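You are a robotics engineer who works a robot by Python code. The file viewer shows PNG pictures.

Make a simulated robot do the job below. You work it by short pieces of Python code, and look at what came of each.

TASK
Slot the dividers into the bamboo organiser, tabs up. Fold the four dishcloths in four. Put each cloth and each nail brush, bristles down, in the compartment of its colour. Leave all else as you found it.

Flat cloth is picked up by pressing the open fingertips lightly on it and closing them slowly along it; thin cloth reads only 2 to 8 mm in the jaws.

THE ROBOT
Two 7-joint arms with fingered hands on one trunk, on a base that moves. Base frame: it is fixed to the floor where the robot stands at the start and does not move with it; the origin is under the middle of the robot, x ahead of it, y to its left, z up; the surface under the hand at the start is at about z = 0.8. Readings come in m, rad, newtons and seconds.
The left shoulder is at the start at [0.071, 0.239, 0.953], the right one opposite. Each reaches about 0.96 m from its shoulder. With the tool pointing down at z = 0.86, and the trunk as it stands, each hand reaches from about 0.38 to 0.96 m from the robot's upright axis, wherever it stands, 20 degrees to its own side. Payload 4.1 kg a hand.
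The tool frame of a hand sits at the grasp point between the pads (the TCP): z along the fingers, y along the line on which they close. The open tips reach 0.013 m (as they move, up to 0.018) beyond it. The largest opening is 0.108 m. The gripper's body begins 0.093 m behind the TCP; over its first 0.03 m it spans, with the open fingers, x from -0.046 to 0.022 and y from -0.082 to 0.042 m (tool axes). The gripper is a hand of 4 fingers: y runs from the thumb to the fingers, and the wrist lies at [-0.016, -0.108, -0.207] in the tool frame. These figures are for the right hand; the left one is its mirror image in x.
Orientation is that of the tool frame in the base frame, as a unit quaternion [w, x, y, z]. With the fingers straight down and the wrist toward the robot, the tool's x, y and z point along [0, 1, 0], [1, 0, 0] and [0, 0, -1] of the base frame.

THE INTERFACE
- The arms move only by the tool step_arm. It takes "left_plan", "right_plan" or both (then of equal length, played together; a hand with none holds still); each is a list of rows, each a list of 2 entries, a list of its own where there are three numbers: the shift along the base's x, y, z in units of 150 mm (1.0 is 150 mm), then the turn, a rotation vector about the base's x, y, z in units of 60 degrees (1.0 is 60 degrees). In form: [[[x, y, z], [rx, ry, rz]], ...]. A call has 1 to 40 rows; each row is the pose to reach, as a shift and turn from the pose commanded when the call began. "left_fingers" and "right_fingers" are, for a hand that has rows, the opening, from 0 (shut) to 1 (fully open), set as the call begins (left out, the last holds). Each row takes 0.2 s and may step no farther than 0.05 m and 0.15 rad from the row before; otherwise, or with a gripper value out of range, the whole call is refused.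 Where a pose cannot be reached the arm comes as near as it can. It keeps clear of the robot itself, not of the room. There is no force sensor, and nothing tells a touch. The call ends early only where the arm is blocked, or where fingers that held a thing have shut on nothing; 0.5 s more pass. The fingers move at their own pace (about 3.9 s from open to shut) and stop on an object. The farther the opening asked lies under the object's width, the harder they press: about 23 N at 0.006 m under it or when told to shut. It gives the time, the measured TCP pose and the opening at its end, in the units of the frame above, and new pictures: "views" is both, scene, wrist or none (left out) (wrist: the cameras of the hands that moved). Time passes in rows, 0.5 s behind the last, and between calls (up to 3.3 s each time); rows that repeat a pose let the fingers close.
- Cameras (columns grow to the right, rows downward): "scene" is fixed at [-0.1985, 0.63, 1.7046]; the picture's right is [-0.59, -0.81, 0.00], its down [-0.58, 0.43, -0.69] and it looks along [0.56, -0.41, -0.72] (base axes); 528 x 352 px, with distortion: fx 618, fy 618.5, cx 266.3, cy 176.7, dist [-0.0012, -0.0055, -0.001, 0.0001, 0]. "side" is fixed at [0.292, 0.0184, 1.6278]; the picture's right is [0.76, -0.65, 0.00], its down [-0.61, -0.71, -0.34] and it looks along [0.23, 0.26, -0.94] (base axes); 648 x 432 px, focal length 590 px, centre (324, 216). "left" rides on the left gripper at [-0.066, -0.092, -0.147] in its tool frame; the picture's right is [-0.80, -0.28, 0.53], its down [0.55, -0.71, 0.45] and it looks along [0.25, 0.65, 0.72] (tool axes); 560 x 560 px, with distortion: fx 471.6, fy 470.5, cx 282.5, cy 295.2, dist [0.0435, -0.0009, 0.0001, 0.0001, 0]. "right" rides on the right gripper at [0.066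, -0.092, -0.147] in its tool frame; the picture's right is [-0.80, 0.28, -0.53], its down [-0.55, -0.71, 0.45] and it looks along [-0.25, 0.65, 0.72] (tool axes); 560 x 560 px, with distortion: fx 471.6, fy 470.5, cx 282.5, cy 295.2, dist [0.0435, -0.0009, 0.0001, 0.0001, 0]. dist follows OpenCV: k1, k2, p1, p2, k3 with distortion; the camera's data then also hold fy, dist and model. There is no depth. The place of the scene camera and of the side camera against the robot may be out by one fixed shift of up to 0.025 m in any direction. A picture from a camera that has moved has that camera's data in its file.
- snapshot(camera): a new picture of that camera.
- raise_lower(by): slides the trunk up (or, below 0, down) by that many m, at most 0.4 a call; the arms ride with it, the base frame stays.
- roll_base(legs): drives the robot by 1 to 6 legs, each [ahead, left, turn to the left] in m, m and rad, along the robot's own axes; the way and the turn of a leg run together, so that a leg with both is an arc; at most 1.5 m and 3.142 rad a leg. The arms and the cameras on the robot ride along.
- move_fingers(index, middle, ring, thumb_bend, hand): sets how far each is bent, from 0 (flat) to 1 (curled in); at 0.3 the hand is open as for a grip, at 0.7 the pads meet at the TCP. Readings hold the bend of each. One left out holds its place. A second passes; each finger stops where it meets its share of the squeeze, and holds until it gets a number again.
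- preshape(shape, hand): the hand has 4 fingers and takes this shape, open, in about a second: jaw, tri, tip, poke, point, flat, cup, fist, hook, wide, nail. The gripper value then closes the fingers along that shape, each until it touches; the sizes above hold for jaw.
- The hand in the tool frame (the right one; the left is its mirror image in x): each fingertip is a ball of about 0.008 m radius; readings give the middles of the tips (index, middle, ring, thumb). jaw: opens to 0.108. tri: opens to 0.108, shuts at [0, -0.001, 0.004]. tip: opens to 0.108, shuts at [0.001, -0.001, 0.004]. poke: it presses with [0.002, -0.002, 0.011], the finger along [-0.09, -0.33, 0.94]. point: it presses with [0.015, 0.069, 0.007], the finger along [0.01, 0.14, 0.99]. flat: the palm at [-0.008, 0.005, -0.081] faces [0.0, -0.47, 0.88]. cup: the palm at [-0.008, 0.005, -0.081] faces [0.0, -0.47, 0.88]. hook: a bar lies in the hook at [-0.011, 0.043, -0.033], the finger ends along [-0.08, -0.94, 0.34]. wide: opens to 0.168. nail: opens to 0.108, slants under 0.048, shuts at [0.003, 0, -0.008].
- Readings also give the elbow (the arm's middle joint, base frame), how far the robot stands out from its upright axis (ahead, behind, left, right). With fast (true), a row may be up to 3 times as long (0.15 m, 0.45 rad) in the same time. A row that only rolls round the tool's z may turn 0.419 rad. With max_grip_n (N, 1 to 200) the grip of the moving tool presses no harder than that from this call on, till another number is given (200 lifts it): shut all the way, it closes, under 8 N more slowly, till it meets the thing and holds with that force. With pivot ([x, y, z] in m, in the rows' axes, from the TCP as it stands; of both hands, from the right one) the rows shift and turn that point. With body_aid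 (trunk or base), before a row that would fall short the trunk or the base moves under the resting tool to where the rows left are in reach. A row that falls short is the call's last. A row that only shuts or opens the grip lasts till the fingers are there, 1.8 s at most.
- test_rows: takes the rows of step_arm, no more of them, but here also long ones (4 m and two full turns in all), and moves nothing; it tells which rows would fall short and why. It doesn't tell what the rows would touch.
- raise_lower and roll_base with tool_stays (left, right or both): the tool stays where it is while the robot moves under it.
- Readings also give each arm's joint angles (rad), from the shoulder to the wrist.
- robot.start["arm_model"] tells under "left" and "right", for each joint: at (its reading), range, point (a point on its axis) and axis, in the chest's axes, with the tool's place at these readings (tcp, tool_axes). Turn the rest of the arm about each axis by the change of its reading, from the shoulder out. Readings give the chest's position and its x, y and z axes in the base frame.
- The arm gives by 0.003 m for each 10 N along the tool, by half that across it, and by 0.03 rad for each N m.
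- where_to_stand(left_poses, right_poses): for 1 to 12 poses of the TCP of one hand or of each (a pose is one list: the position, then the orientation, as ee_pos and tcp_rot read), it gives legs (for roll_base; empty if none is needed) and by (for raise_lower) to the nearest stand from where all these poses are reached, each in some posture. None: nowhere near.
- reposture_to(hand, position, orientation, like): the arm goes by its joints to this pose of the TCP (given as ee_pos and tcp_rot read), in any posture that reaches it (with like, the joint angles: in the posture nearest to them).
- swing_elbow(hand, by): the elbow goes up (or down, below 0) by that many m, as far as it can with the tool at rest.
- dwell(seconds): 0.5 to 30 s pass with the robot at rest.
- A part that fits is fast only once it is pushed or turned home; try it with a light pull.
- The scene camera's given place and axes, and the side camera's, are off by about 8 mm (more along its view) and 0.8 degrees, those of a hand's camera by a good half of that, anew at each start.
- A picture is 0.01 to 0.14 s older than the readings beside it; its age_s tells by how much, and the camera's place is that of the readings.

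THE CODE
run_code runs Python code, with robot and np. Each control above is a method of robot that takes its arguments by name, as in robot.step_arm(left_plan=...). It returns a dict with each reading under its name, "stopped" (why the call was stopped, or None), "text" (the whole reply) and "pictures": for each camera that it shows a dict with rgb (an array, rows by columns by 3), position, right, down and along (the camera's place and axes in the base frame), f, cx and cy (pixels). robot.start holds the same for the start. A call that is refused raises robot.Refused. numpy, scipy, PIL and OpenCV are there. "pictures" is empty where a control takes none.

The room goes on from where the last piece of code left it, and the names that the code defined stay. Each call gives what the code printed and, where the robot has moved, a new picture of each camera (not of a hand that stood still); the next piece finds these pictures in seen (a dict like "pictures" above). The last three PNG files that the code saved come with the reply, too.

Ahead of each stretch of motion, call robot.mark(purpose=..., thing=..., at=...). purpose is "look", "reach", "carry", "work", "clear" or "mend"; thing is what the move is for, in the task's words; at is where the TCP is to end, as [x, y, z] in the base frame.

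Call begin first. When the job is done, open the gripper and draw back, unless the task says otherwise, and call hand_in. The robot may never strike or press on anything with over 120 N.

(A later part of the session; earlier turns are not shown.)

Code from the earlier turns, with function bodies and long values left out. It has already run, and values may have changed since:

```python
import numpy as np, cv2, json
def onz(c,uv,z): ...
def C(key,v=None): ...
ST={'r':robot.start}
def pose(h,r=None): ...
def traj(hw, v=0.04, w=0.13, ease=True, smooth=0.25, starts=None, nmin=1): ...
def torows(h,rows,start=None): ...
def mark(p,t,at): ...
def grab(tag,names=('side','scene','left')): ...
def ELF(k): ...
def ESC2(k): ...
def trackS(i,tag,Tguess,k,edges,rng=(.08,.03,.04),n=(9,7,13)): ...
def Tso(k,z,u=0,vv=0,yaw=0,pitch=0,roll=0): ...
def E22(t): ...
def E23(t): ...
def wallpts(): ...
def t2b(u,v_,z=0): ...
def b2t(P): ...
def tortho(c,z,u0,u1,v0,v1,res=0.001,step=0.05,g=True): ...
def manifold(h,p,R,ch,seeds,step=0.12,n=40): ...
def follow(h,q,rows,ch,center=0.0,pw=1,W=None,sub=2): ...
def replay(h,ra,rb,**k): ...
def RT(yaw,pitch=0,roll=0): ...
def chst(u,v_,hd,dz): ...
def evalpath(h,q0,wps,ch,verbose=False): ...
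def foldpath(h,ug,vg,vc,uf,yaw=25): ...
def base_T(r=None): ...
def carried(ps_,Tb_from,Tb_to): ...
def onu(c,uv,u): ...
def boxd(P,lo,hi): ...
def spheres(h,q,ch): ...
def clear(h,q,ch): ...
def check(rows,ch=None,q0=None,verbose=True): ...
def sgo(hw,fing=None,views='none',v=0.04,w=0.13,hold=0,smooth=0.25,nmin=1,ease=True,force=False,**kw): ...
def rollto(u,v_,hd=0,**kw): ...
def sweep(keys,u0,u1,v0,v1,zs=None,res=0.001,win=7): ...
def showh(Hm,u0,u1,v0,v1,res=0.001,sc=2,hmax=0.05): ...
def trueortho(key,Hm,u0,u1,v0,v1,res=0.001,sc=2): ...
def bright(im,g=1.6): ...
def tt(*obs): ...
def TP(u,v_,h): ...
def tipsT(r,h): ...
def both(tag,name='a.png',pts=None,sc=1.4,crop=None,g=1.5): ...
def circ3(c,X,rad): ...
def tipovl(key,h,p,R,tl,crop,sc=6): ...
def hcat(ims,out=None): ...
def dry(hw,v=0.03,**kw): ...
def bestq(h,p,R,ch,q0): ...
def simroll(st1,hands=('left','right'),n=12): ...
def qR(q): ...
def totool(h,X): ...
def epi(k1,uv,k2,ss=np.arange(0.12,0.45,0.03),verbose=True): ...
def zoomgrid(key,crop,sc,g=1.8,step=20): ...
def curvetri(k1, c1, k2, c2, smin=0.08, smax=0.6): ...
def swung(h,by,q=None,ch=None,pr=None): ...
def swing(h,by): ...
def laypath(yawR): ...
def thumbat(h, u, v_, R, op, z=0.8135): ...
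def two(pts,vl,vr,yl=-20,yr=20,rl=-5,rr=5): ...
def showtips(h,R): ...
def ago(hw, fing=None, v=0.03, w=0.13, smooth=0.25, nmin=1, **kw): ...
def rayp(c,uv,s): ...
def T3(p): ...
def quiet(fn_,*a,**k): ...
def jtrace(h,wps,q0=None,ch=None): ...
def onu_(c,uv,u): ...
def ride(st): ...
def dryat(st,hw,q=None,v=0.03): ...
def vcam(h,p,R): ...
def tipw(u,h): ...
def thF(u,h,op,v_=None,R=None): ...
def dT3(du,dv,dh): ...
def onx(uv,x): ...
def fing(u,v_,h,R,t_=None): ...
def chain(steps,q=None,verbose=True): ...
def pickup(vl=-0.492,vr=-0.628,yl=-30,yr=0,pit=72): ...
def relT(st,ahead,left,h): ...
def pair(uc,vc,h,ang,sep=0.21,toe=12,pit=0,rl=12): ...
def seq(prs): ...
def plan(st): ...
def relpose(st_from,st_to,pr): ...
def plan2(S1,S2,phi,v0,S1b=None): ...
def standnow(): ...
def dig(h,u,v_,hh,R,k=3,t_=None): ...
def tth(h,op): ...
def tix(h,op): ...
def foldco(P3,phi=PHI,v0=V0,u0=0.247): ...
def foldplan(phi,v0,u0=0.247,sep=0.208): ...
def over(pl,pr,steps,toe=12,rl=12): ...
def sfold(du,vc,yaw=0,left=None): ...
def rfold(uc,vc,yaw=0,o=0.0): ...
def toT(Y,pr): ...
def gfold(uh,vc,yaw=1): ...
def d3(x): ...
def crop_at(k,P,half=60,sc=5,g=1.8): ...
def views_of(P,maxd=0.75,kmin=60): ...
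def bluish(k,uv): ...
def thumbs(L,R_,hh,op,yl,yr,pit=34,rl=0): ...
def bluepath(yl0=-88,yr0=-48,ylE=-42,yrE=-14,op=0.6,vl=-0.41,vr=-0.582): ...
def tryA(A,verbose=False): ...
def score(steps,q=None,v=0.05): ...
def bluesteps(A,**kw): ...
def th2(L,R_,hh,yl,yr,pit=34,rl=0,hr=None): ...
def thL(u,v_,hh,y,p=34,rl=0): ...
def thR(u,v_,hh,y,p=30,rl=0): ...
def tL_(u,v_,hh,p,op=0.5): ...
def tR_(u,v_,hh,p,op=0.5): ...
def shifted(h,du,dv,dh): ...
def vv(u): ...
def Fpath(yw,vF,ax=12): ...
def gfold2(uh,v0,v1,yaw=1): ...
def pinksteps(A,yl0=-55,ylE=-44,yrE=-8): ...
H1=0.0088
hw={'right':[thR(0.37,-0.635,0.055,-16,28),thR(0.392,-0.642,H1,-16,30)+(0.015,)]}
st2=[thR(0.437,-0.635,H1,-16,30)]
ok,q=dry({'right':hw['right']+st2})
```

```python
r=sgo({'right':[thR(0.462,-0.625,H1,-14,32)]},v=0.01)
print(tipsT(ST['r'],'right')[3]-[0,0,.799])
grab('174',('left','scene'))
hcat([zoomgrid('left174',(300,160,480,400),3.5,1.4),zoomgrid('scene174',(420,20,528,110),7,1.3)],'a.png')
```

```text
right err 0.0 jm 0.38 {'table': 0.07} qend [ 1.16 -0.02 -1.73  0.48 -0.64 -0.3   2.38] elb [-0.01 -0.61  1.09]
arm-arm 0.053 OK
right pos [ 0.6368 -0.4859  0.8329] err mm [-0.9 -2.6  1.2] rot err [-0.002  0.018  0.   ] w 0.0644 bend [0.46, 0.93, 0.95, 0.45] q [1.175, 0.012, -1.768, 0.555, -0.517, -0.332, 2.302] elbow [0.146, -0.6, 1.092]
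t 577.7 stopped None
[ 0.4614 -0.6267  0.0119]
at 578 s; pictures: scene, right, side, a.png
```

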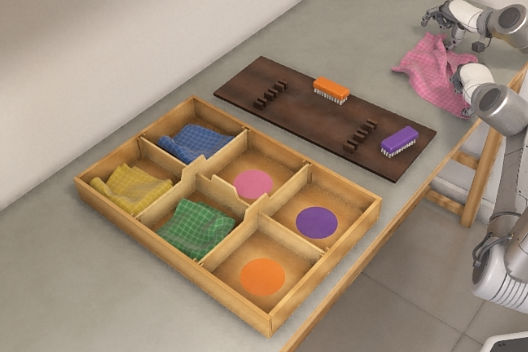

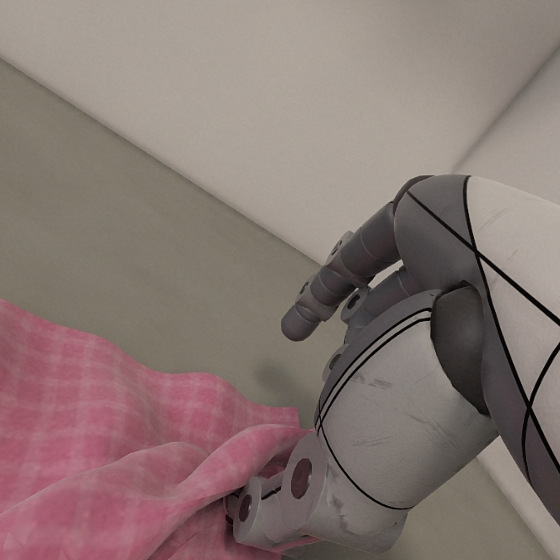

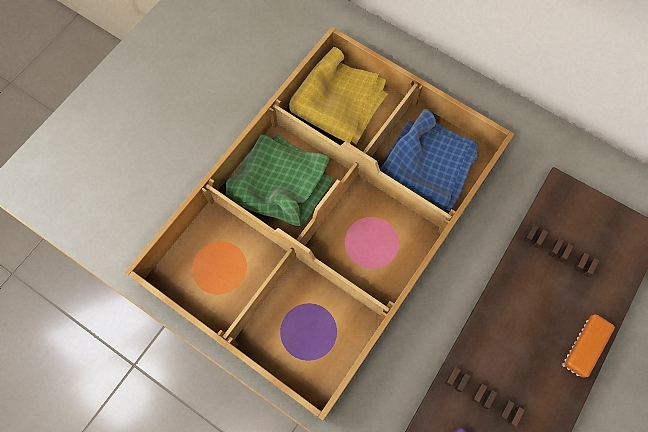

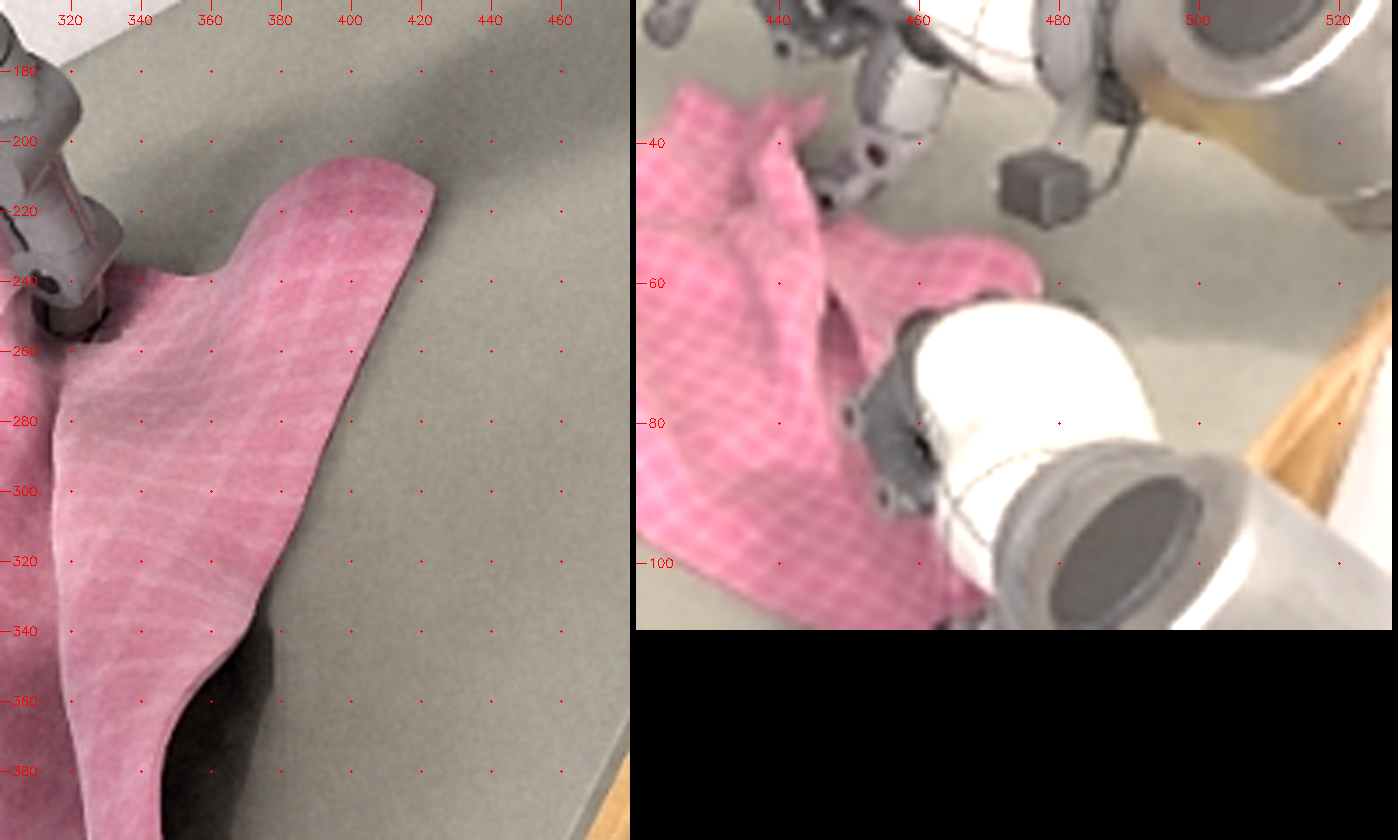

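```python
print(b2t(onz(C('left174'),np.array([[424,213],[405,258],[385,308],[360,237]],float),0.801)))
hw={'right':[thR(0.445,-0.628,0.04,-15,30),thR(0.365,-0.635,0.045,-16,26)]}
mark('reach','pink dishcloth',hw['right'][-1][0])
r=sgo(hw,v=0.03)
grab('175',('left','right'))
hcat([zoomgrid('left175',(300,140,480,400),3,1.4),bright(C('right175')['rgb'],1.3)],'a.png')
hcat([bright(tortho(C(k),0.799+0.002,0.32,0.48,-0.70,-0.54,res=0.00025,step=0.02),1.4) for k in ('left175','right175')],'b.png')
```

```text
[[ 0.3732 -0.6447  0.801 ]
 [ 0.3594 -0.5917  0.801 ]
 [ 0.3466 -0.5455  0.801 ]
 [ 0.4319 -0.6405  0.801 ]]
right err 0.0 jm 0.42 {'side': 0.078, 'table': 0.078} qend [ 1.25  0.35 -1.83  1.27 -0.14 -0.69  2.  ] elb [-0.07 -0.73  1.15]
arm-arm 0.05 OK
right pos [ 0.5477 -0.5196  0.8641] err mm [-1.1 -1.  -0.2] rot err [-0.    -0.003 -0.001] w 0.0667 bend [0.46, 0.93, 0.95, 0.44] q [1.3, 0.356, -1.894, 1.304, -0.157, -0.707, 2.087] elbow [0.127, -0.719, 1.163]
t 579.7 stopped None
at 580 s; pictures: scene, right, side, a.png, b.png
```

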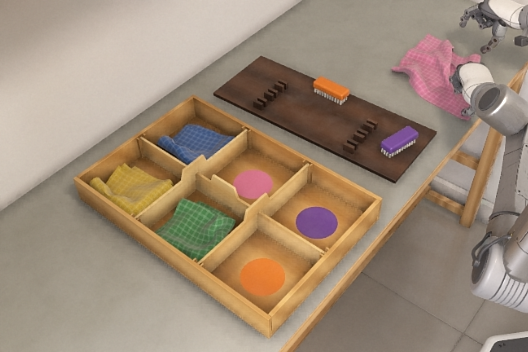

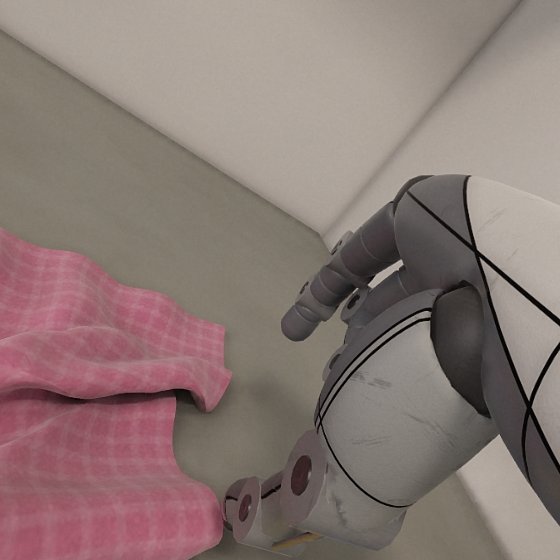

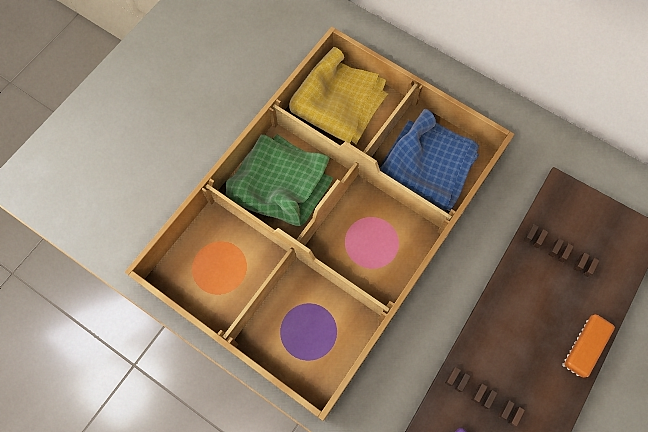

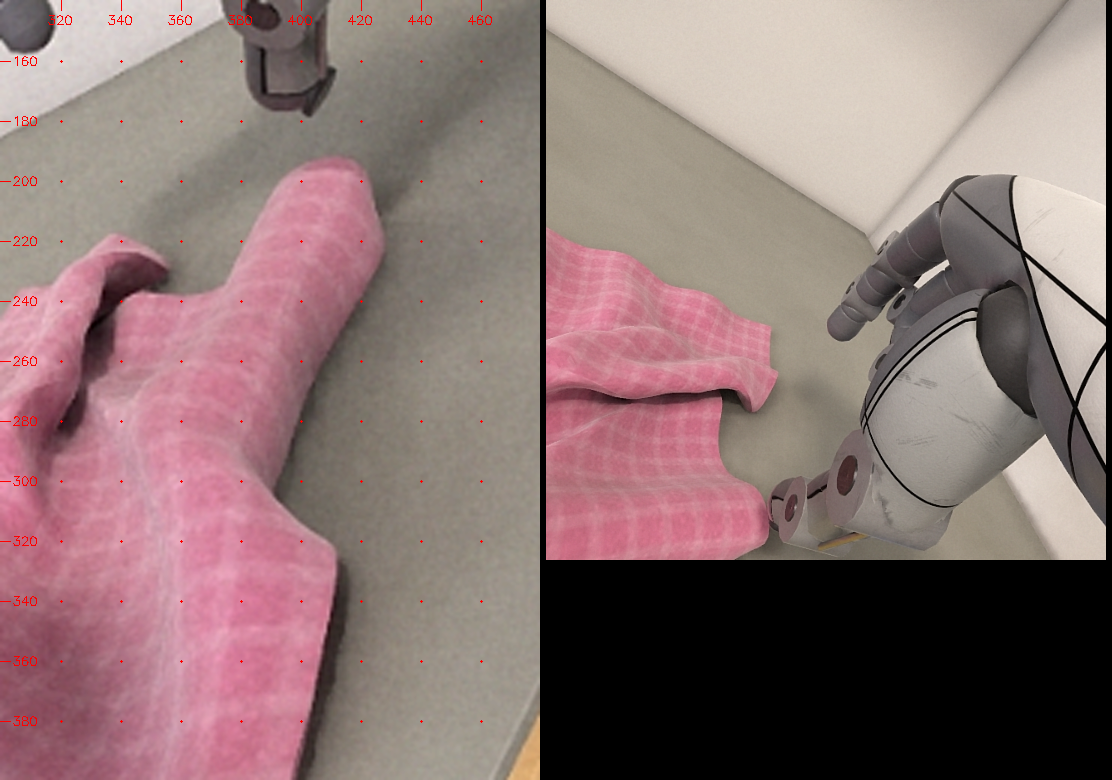

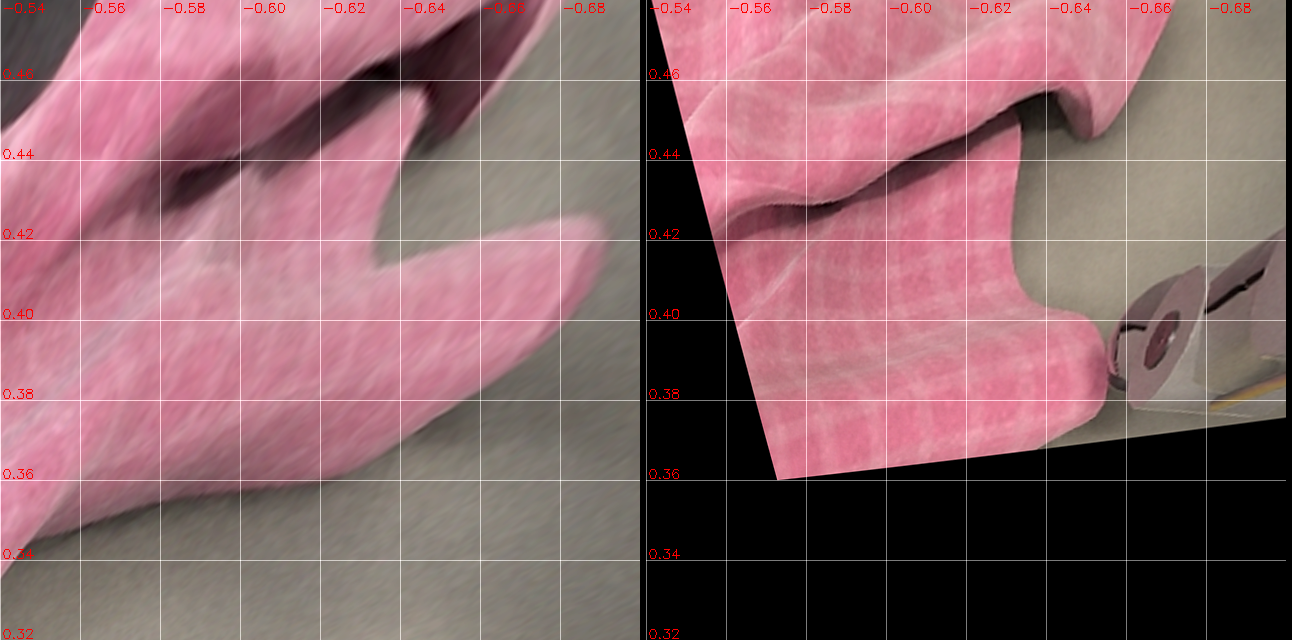

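```python
hw={'right':[thR(0.347,-0.628,0.028,-16,28),thR(0.373,-0.625,0.0225,-16,30),thR(0.391,-0.622,H1,-16,30)]}
r=sgo(hw,v=0.01,smooth=0.1)
print(tipsT(ST['r'],'right')[3]-[0,0,.799])
grab('176',('left','right'))
hcat([zoomgrid('left176',(320,160,480,360),4,1.4),bright(C('right176')['rgb'],1.3)],'a.png')
```

```text
right err 0.0 jm 0.63 {'side': 0.072, 'table': 0.071} qend [ 1.18  0.23 -1.83  1.06 -0.33 -0.64  2.14] elb [-0.05 -0.69  1.11]
arm-arm 0.035 OK
right pos [ 0.5671 -0.5016  0.8342] err mm [-2.1 -2.1  3.7] rot err [-0.004  0.01  -0.001] w 0.0675 bend [0.46, 0.93, 0.95, 0.44] q [1.218, 0.248, -1.868, 1.103, -0.29, -0.661, 2.152] elbow [0.13, -0.685, 1.122]
t 581.9 stopped None
[ 0.3867 -0.6232  0.0113]
at 582 s; pictures: scene, right, side, a.png
```

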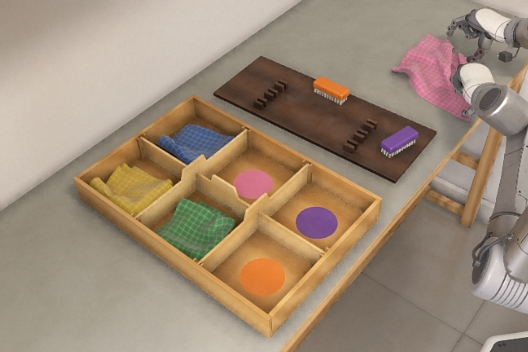

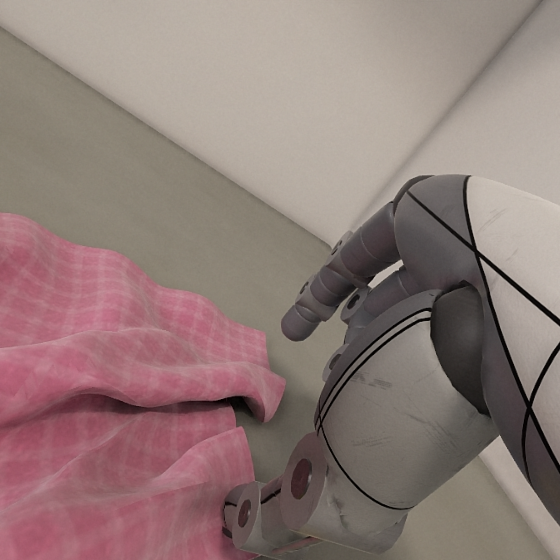

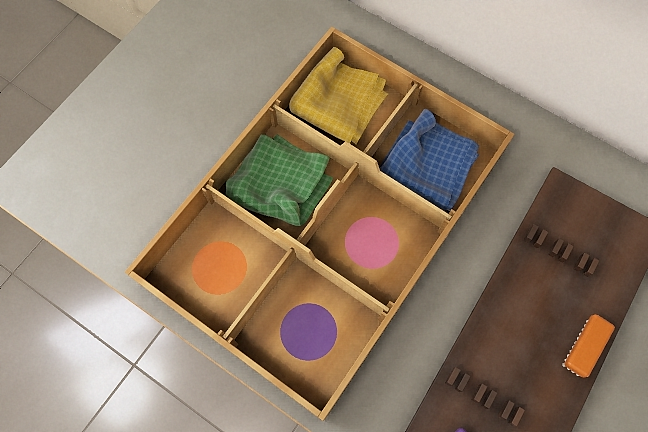

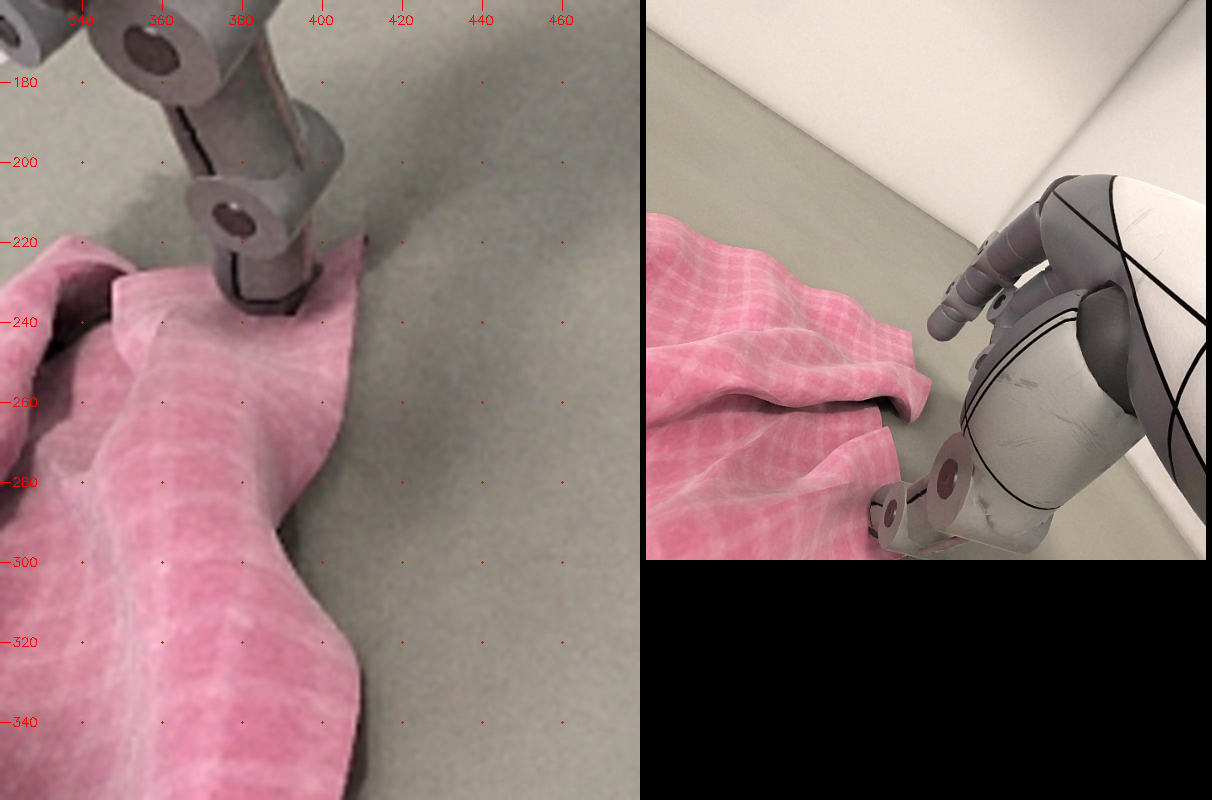

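```python
print(b2t(onz(C('left176'),np.array([[411,219],[408,245],[403,270]],float),0.802)))
sl=[(thL(0.298,-0.43,H1,-46,30),thR(0.335,-0.622,H1,-16,30)),(thL(0.279,-0.426,H1,-46,30),thR(0.279,-0.618,H1,-16,30))]
mark('work','pink dishcloth',sl[-1][1][0])
r=sgo(seq(sl),v=0.013)
for h in ('left','right'): print(tipsT(ST['r'],h)[3]-[0,0,.799])
grab('177',('left','right','scene'))
hcat([bright(C('left177')['rgb'],1.3),bright(C('right177')['rgb'],1.3),zoomgrid('scene177',(420,30,528,135),5,1.4)],'a.png')
```

```text
[[ 0.3798 -0.6385  0.802 ]
 [ 0.3628 -0.6036  0.802 ]
 [ 0.3512 -0.5764  0.802 ]]
left err 0.0 jm 0.47 {'table': 0.071, 'rack': 0.051} qend [-0.19  0.23 -0.48  2.04 -0.49 -0.74  0.66] elb [ 0.02 -0.01  0.88]
right err 0.0 jm 0.64 {'side': 0.048, 'table': 0.071} qend [ 1.12  0.47 -1.85  1.51 -0.41 -0.88  2.1 ] elb [-0.12 -0.75  1.11]
arm-arm 0.035 OK
left pos [ 0.4037 -0.3624  0.8323] err mm [-0.7 -0.5  1.8] rot err [ 0.003 -0.002 -0.002] w 0.0663 bend [0.45, 0.93, 0.95, 0.46] q [-0.19, 0.237, -0.487, 2.054, -0.501, -0.747, 0.67] elbow [0.018, -0.0059, 0.884]
right pos [ 0.4598 -0.525   0.8328] err mm [ 0.  -1.1  2.3] rot err [0. 0. 0.] w 0.0659 bend [0.46, 0.93, 0.95, 0.44] q [1.159, 0.48, -1.895, 1.536, -0.403, -0.902, 2.14] elbow [0.078, -0.762, 1.127]
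t 584.6 stopped None
[ 0.28   -0.4263  0.0116]
[ 0.2801 -0.6195  0.0127]
at 585 s; pictures: scene, right, left, side, a.png
```

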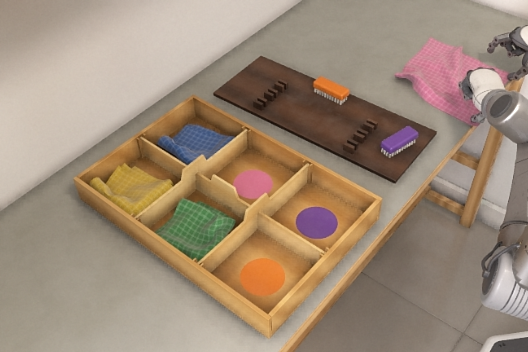

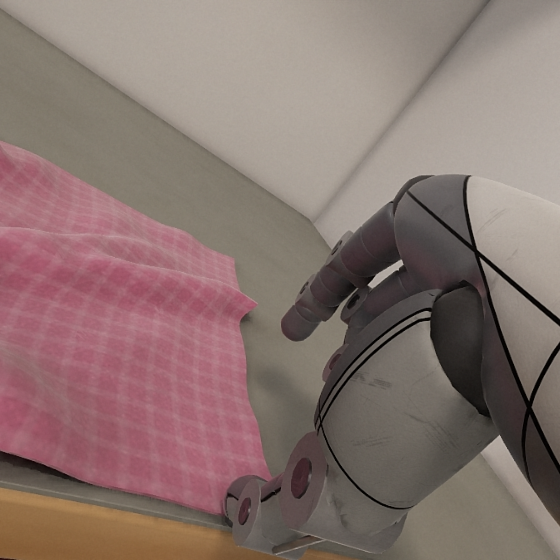

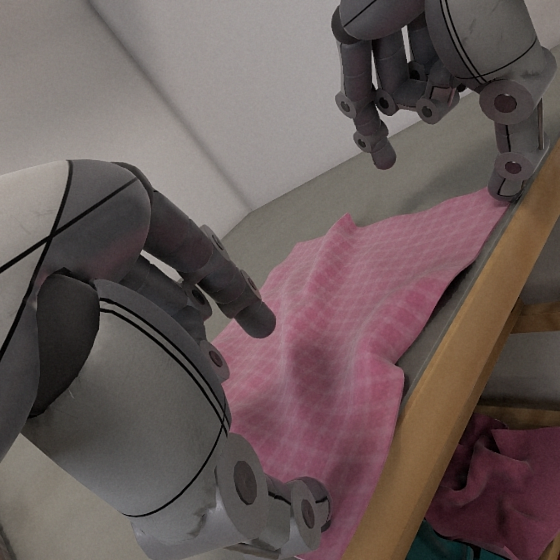

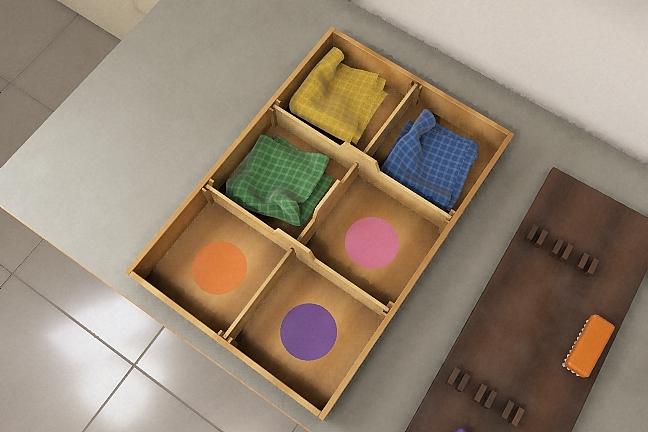

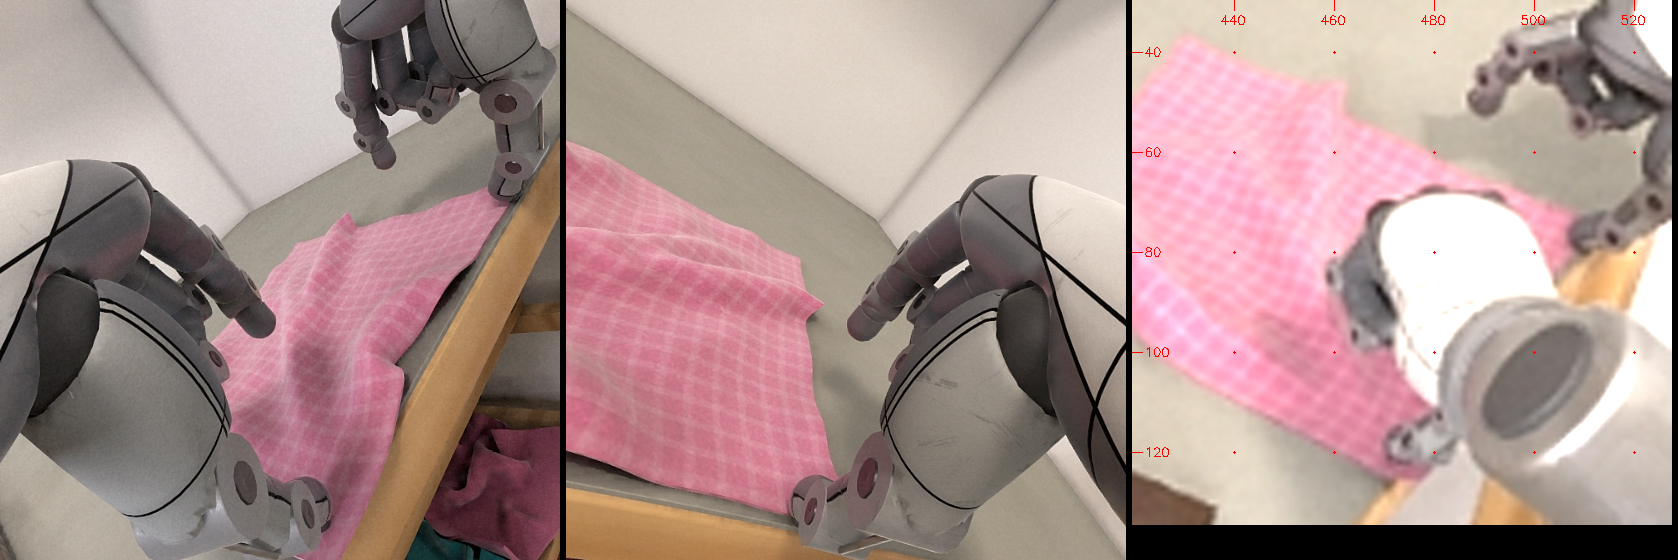

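```python
print(b2t(onz(C('right177'),np.array([[222,514],[150,499],[268,470]],float),0.801)))
hw={'right':[thR(0.282,-0.619,0.021,-16,30),thR(0.299,-0.619,0.021,-16,30),thR(0.301,-0.619,0.0095,-16,30),thR(0.279,-0.618,0.0095,-16,30)]}
mark('mend','pink dishcloth',hw['right'][-1][0])
r=sgo(hw,v=0.008,smooth=0.05)
nd=[(thL(0.274,-0.425,0.0095,-46,30),thR(0.274,-0.618,0.0095,-16,30)),(thL(0.268,-0.424,0.0078,-46,30),thR(0.268,-0.618,0.0078,-16,30))]
mark('work','pink dishcloth',nd[-1][1][0])
r=sgo(seq(nd),v=0.006,ease=False,smooth=0.1)
out=[(thL(0.255,-0.416,0.02,-46,33),thR(0.255,-0.616,0.02,-16,33)),(thL(0.222,-0.385,0.018,-46,40),thR(0.215,-0.608,0.018,-16,40))]
mark('reach','pink dishcloth',out[-1][1][0])
r=sgo(seq(out),v=0.02,fing={'left':0.5,'right':0.5})
grab('178',('left','right','scene'))
hcat([bright(C('left178')['rgb'],1.3),bright(C('right178')['rgb'],1.3),zoomgrid('scene178',(420,30,528,135),5,1.4)],'a.png')
hcat([bright(tortho(C(k),0.799+0.001,0.22,0.36,-0.68,-0.36,res=0.0004,step=0.02),1.4) for k in ('left178','right178')],'b.png')
```

```text
[[ 0.2803 -0.6139  0.801 ]
 [ 0.2799 -0.5862  0.801 ]
 [ 0.3061 -0.6414  0.801 ]]
right err 0.0 jm 0.67 {'side': 0.045, 'table': 0.072} qend [ 1.13  0.48 -1.86  1.52 -0.41 -0.89  2.1 ] elb [-0.12 -0.76  1.12]
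arm-arm 0.06 OK
right pos [ 0.4592 -0.5244  0.8322] err mm [-0.6 -0.5  1. ] rot err [-0.002 -0.    -0.002] w 0.064 bend [0.46, 0.93, 0.95, 0.47] q [1.154, 0.48, -1.89, 1.536, -0.403, -0.904, 2.133] elbow [0.077, -0.762, 1.125]
t 587.1 stopped None
left err 0.0 jm 0.46 {'table': 0.07, 'rack': 0.061} qend [-0.21  0.23 -0.49  2.05 -0.52 -0.73  0.68] elb [ 0.01 -0.01  0.88]
right err 0.0 jm 0.68 {'side': 0.043, 'table': 0.071} qend [ 1.14  0.49 -1.89  1.55 -0.42 -0.91  2.13] elb [-0.13 -0.76  1.12]
arm-arm 0.076 OK
left pos [ 0.3929 -0.3638  0.8304] err mm [-0.3 -1.   0.9] rot err [ 0.002 -0.002  0.001] w 0.069 bend [0.45, 0.93, 0.95, 0.44] q [-0.213, 0.22, -0.497, 2.059, -0.527, -0.74, 0.67] elbow [0.006, -0.008, 0.884]
right pos [ 0.4486 -0.5282  0.8293] err mm [-0.5 -1.5 -0.2] rot err [-0.001  0.001  0.   ] w 0.0663 bend [0.46, 0.93, 0.95, 0.44] q [1.15, 0.497, -1.906, 1.562, -0.419, -0.92, 2.145] elbow [0.072, -0.768, 1.126]
t 588.1 stopped None
left err 0.0 jm 0.42 {'table': 0.073, 'rack': 0.064} qend [-0.48  0.1  -0.44  2.09 -0.79 -0.37  0.75] elb [-0.1   0.02  0.91]
right err 0.0 jm 0.67 {'side': 0.029, 'table': 0.074} qend [ 1.03  0.58 -1.89  1.69 -0.7  -1.09  2.19] elb [-0.17 -0.77  1.1 ]
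arm-arm 0.078 OK
left pos [ 0.3339 -0.3358  0.846 ] err mm [-1.2 -1.5  0.8] rot err [0.004 0.001 0.005] w 0.0546 bend [0.5, 0.93, 0.95, 0.49] q [-0.449, 0.206, -0.492, 2.079, -0.955, -0.435, 0.983] elbow [-0.079, 0.025, 0.907]
right pos [ 0.3899 -0.5316  0.8454] err mm [-1.  -1.3  0.2] rot err [ 0.003 -0.    -0.001] w 0.055 bend [0.5, 0.93, 0.95, 0.5] q [1.042, 0.586, -1.909, 1.698, -0.702, -1.105, 2.206] elbow [0.029, -0.793, 1.102]
t 590.1 stopped None
at 590 s; pictures: scene, right, left, side, a.png, b.png
```

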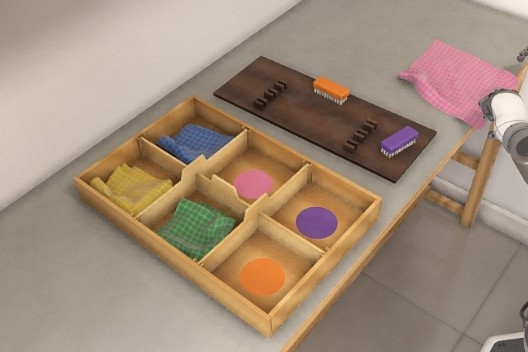

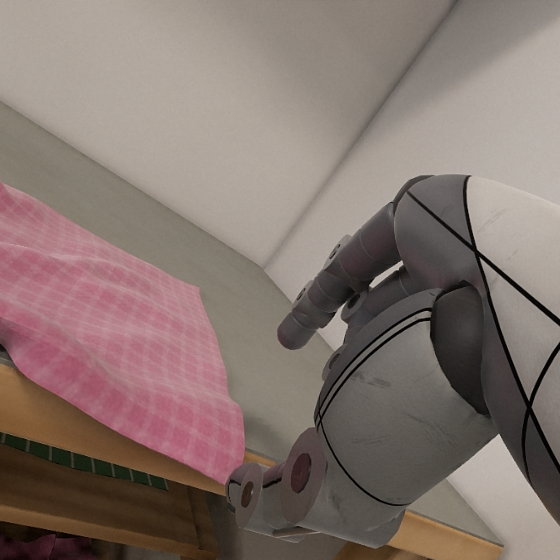

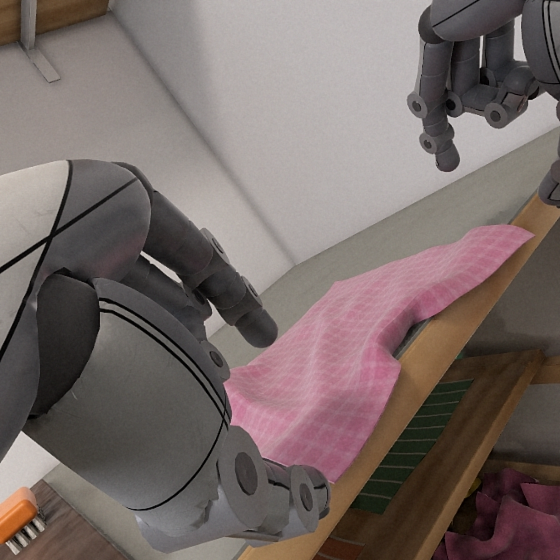

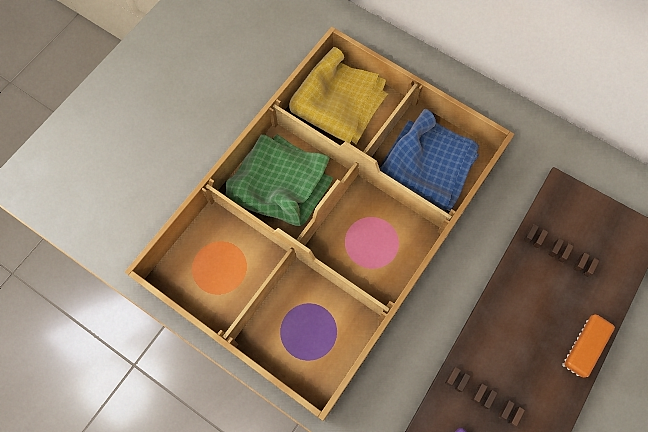

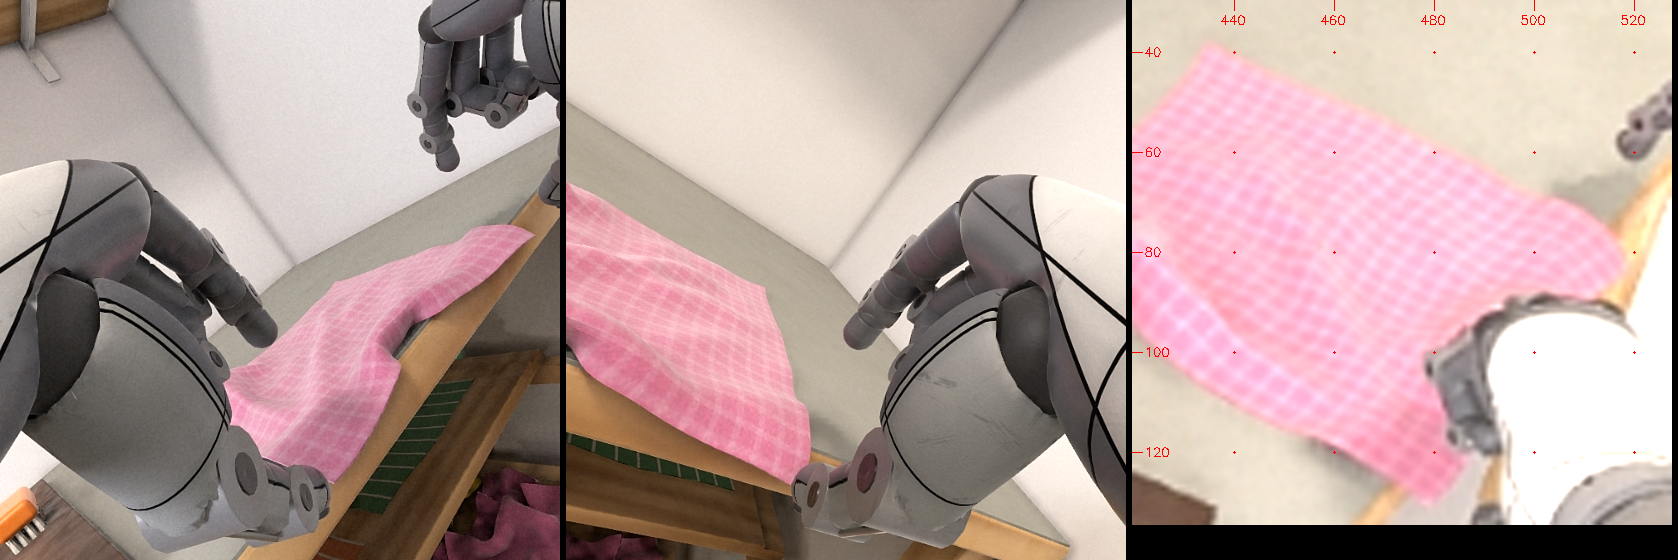

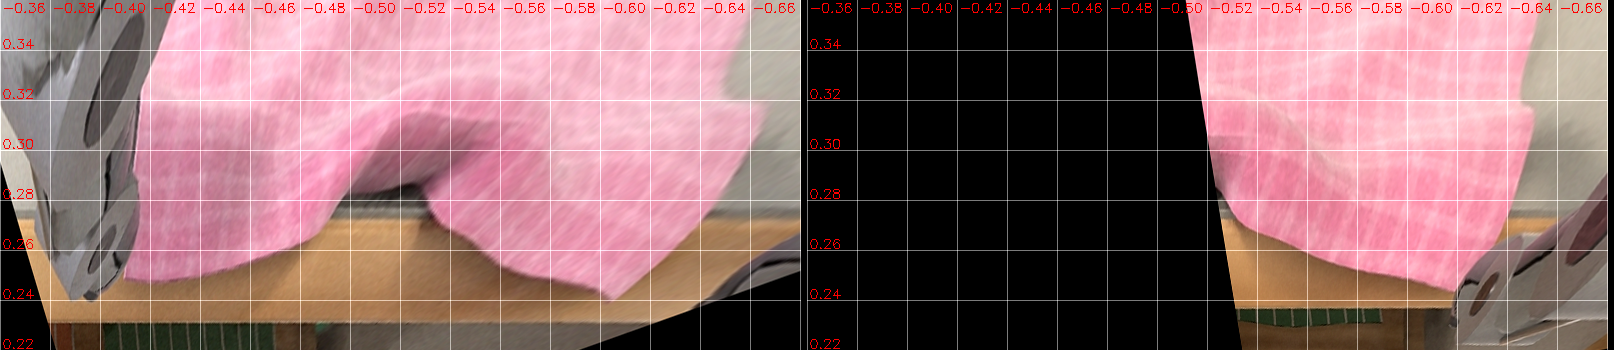

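```python
grab('179',('side','scene','left','right'))
hcat([bright(C('left179')['rgb'],1.3),bright(C('right179')['rgb'],1.3)],'a.png')
hcat([C('scene179')['rgb'],C('side179')['rgb']],'b.png')
for h in ('left','right'): print(h,T3(pose(h)[0]),np.round(tipsT(ST['r'],h)-[0,0,0.799],3),ST['r'][h+'_joint angles'])
print(standnow())
import inspect
```

```text
left [ 0.238 -0.409  0.047] [[ 0.259 -0.431  0.066]
 [ 0.219 -0.378  0.083]
 [ 0.227 -0.358  0.089]
 [ 0.222 -0.389  0.022]] [-0.449, 0.206, -0.492, 2.079, -0.955, -0.435, 0.983]
right [ 0.243 -0.613  0.046] [[ 0.271 -0.62   0.065]
 [ 0.206 -0.612  0.083]
 [ 0.193 -0.627  0.088]
 [ 0.218 -0.609  0.022]] [1.042, 0.586, -1.909, 1.698, -0.702, -1.105, 2.206]
(-0.21496937703075614, -0.2222785795775396, -43.40464704176727, 0.30510000000000004)
at 590 s; pictures: a.png, b.png
```

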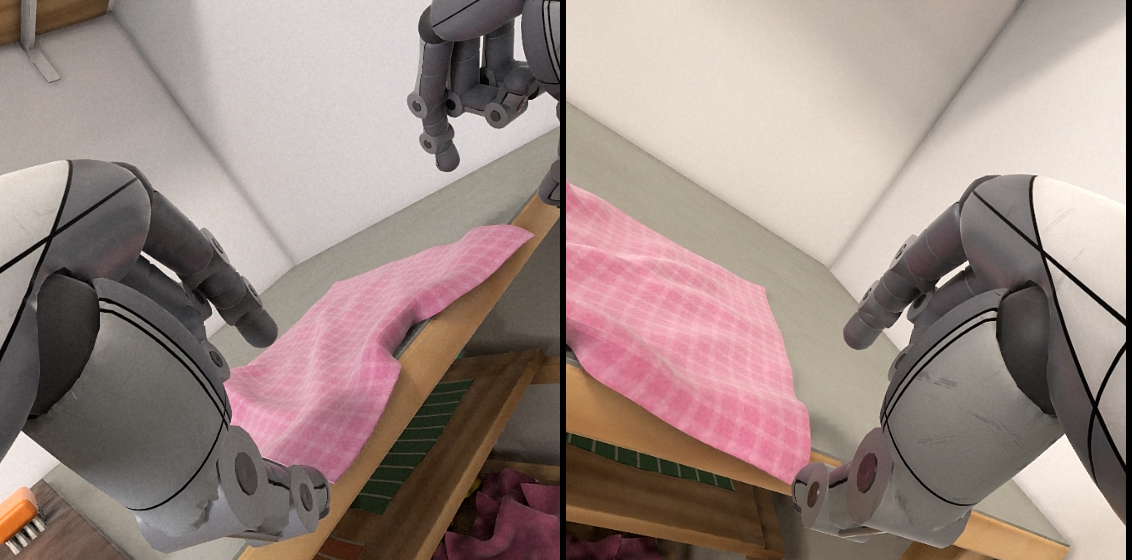

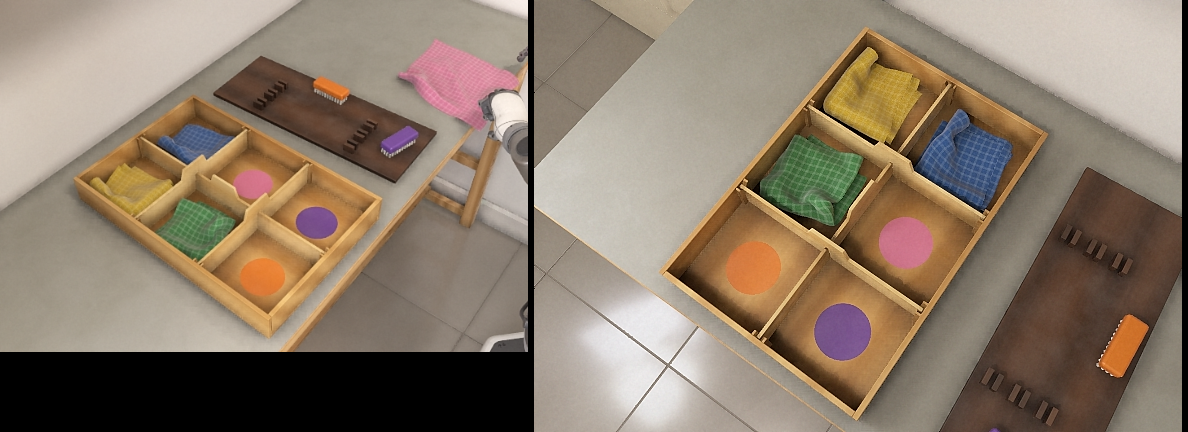

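```python
yl,yr=-46,-16
hw={'left':[tL_(0.228,-0.39,-0.022,55),tL_(0.247,-0.405,-0.027,61),tL_(0.2635,-0.419,-0.024,62)+(0.015,)],
    'right':[tR_(0.222,-0.61,-0.028,55),tR_(0.245,-0.613,-0.033,61),tR_(0.2635,-0.615,-0.028,62)+(0.015,)]}
ok,q=dry(hw)
if ok:
    mark('reach','pink dishcloth',hw['right'][-1][0])
    r=sgo(hw,v=0.025)
    grab('180',('left','right'))
    hcat([bright(C('left180')['rgb'],1.3),bright(C('right180')['rgb'],1.3)],'a.png')
    for h in ('left','right'): print(h,np.round(tipsT(ST['r'],h)-[0,0,0.799],3))
```

```text
left err 0.0037 jm 0.0 {'table': 0.031, 'rack': 0.055} qend [-0.42 -0.39  0.08  1.65 -0.86  0.58  0.52] elb [-0.17 -0.14  0.92]
right err 0.0 jm 0.43 {'side': 0.033, 'table': 0.048} qend [ 0.88  0.38 -1.88  1.17 -1.18 -1.23  2.58] elb [-0.16 -0.71  1.02]
arm-arm 0.098 NOT OK
at 590 s; pictures: none, as the robot has not moved
```

```python
print([ (j['range']) for j in robot.start['arm_model']['left']['joints']] if 'joints' in robot.start['arm_model']['left'] else robot.start['arm_model']['left'])
for yl in (-40,-46,-52,-58):
  for p in (56,59,62):
    hw={'left':[tL_(0.228,-0.39,-0.022,p-7),tL_(0.247,-0.405,-0.027,p-1),tL_(0.2635,-0.419,-0.024,p)+(0.015,)]}
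    (ok,q),s=quiet(dry,hw)
    print(yl,p,s.replace('\n',' '))
yl=-46
rows=traj({'left':[tL_(0.228,-0.39,-0.022,55),tL_(0.247,-0.405,-0.027,61),tL_(0.2635,-0.419,-0.024,62)]},0.025)
print(robot.test_rows(left_plan=torows('left',rows['left']))['text'])
```

```text
{'at': [0.03979, 1.56818, 0.72222, 2.1567, 1.62473, -1.66923, 0.59568], 'range': [[-1.15192, 2.96706], [-0.40143, 2.56563], [-2.56563, 2.56563], [0.03491, 2.51327], [-2.86234, 2.86234], [-2.00713, 2.00713], [-3.00197, 3.00197]], 'point': [[0.067, 0.164, 0.0008], [0.0678, 0.2376, 0.001], [0.0692, 0.3524, 0.0009], [0.0952, 0.6201, 0.0226], [0.171, 0.5872, 0.0955], [0.3337, 0.5154, 0.2472], [0.3671, 0.5155, 0.2034]], 'axis': [[0.0009, -0.9548, -0.2972], [0.9991, -0.0118, 0.0411], [-0.0118, -0.9999, 0.0005], [0.6913, -0.0086, -0.7226], [-0.5955, 0.5597, -0.5763], [-0.446, -0.827, -0.3423], [-0.6064, -0.0021, 0.7951]], 'slides': [False, False, False, False, False, False, False], 'tcp': [0.4431, 0.4998, 0.0408], 'tool_axes': [[-0.0001, 1.0, 0.0026], [1.0, 0.0001, 0.0058], [0.0058, 0.0026, -1.0]]}
-40 56 left err 0.0164 jm 0.0 {'table': 0.032, 'rack': 0.054} qend [-0.45 -0.4  -0.    1.73 -0.79  0.36  0.4 ] elb [-0.18 -0.14  0.92] arm-arm 0.109 NOT OK 
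-40 59 left err 0.0178 jm 0.0 {'table': 0.032, 'rack': 0.057} qend [-0.44 -0.4  -0.    1.71 -0.7   0.42  0.32] elb [-0.18 -0.14  0.92] arm-arm 0.113 NOT OK 
-40 62 left err 0.0186 jm 0.0 {'table': 0.032, 'rack': 0.059} qend [-0.44 -0.4   0.    1.68 -0.64  0.49  0.26] elb [-0.18 -0.14  0.92] arm-arm 0.114 NOT OK 
-46 56 left err 0.0012 jm 0.0 {'table': 0.032, 'rack': 0.052} qend [-0.42 -0.38  0.07  1.7  -1.03  0.46  0.69] elb [-0.17 -0.14  0.92] arm-arm 0.114 OK 
-46 59 left err 0.0027 jm 0.0 {'table': 0.031, 'rack': 0.053} qend [-0.42 -0.39  0.07  1.68 -0.94  0.51  0.59] elb [-0.18 -0.14  0.92] arm-arm 0.114 NOT OK 
-46 62 left err 0.0037 jm 0.0 {'table': 0.031, 'rack': 0.055} qend [-0.42 -0.39  0.08  1.65 -0.86  0.58  0.52] elb [-0.17 -0.14  0.92] arm-arm 0.114 NOT OK 
-52 56 left err 0.0 jm 0.12 {'table': 0.029, 'rack': 0.046} qend [-0.41 -0.27  0.04  1.7  -1.06  0.48  0.81] elb [-0.15 -0.1   0.9 ] arm-arm 0.115 OK 
-52 59 left err 0.0 jm 0.09 {'table': 0.028, 'rack': 0.047} qend [-0.4  -0.3   0.07  1.67 -1.    0.55  0.73] elb [-0.16 -0.11  0.91] arm-arm 0.115 OK 
-52 62 left err 0.0 jm 0.07 {'table': 0.027, 'rack': 0.049} qend [-0.4  -0.31  0.09  1.64 -0.94  0.62  0.66] elb [-0.16 -0.12  0.91] arm-arm 0.115 OK 
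-58 56 left err 0.0 jm 0.28 {'table': 0.027, 'rack': 0.04} qend [-0.39 -0.12 -0.04  1.7  -0.99  0.46  0.85] elb [-0.12 -0.06  0.89] arm-arm 0.115 OK 
-58 59 left err 0.0 jm 0.23 {'table': 0.025, 'rack': 0.041} qend [-0.39 -0.17  0.    1.66 -0.96  0.55  0.79] elb [-0.13 -0.07  0.9 ] arm-arm 0.115 OK 
-58 62 left err 0.0 jm 0.19 {'table': 0.024, 'rack': 0.042} qend [-0.38 -0.2   0.04  1.63 -0.93  0.64  0.74] elb [-0.13 -0.09  0.9 ] arm-arm 0.115 OK 
every row is in reach
left fingertips at the last pose, as now bent (base frame): [[0.387, -0.36, 0.838], [0.335, -0.318, 0.829], [0.336, -0.297, 0.83], [0.36, -0.34, 0.776]]
at 590 s; pictures: scene, side
```

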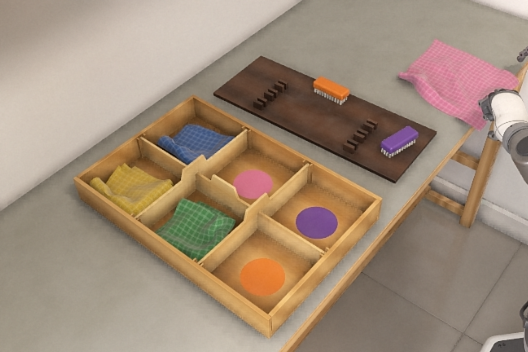

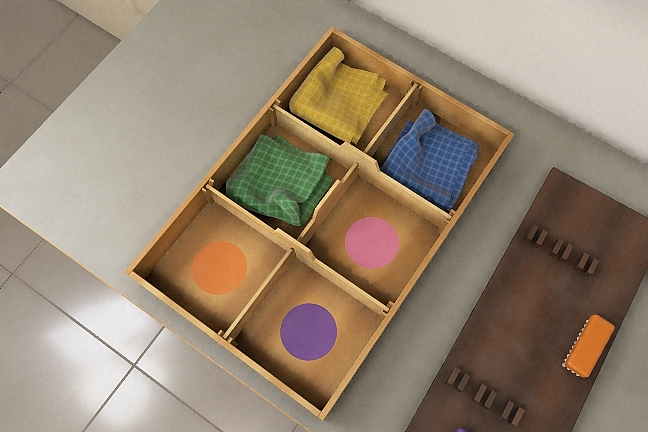

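```python
yl,yr=-49,-16
hw={'left':[tL_(0.228,-0.388,-0.022,54),tL_(0.247,-0.404,-0.027,60),tL_(0.2635,-0.419,-0.024,61)+(0.015,)],
    'right':[tR_(0.222,-0.61,-0.028,55),tR_(0.245,-0.613,-0.033,61),tR_(0.2635,-0.615,-0.028,62)+(0.015,)]}
ok,q=dry(hw)
if ok:
    mark('reach','pink dishcloth',hw['right'][-1][0])
    r=sgo(hw,v=0.025)
    grab('180',('left','right'))
    hcat([bright(C('left180')['rgb'],1.3),bright(C('right180')['rgb'],1.3)],'a.png')
    for h in ('left','right'): print(h,np.round(tipsT(ST['r'],h)-[0,0,0.799],3))
```

```text
left err 0.0 jm 0.02 {'table': 0.029, 'rack': 0.051} qend [-0.41 -0.36  0.09  1.66 -0.94  0.59  0.62] elb [-0.17 -0.13  0.91]
right err 0.0 jm 0.43 {'side': 0.033, 'table': 0.048} qend [ 0.88  0.38 -1.88  1.17 -1.18 -1.23  2.58] elb [-0.16 -0.71  1.02]
arm-arm 0.106 OK
left err 0.0 jm 0.02 {'table': 0.029, 'rack': 0.051} qend [-0.41 -0.36  0.09  1.66 -0.94  0.58  0.62] elb [-0.17 -0.13  0.91]
right err 0.0 jm 0.43 {'side': 0.034, 'table': 0.048} qend [ 0.88  0.38 -1.88  1.17 -1.18 -1.23  2.58] elb [-0.16 -0.71  1.02]
arm-arm 0.106 OK
left pos [ 0.3704 -0.3502  0.8081] err mm [-0.4 -0.6  0.5] rot err [-0.005 -0.     0.   ] w 0.0546 bend [0.5, 0.93, 0.95, 0.5] q [-0.19, 0.541, -0.63, 1.66, -2.028, -0.703, 2.426] elbow [0.067, 0.087, 0.922]
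right pos [ 0.4237 -0.526   0.8039] err mm [-0.5 -0.5  0. ] rot err [ 0.001  0.001 -0.   ] w 0.055 bend [0.5, 0.93, 0.95, 0.5] q [0.897, 0.384, -1.916, 1.194, -1.15, -1.26, 2.58] elbow [0.033, -0.729, 1.029]
t 592.2 stopped None
left [[ 0.283 -0.448  0.038]
 [ 0.246 -0.392  0.03 ]
 [ 0.254 -0.372  0.032]
 [ 0.262 -0.419 -0.023]]
right [[ 0.296 -0.621  0.033]
 [ 0.23  -0.612  0.026]
 [ 0.215 -0.627  0.027]
 [ 0.263 -0.615 -0.027]]
at 592 s; pictures: scene, right, left, side, a.png
```

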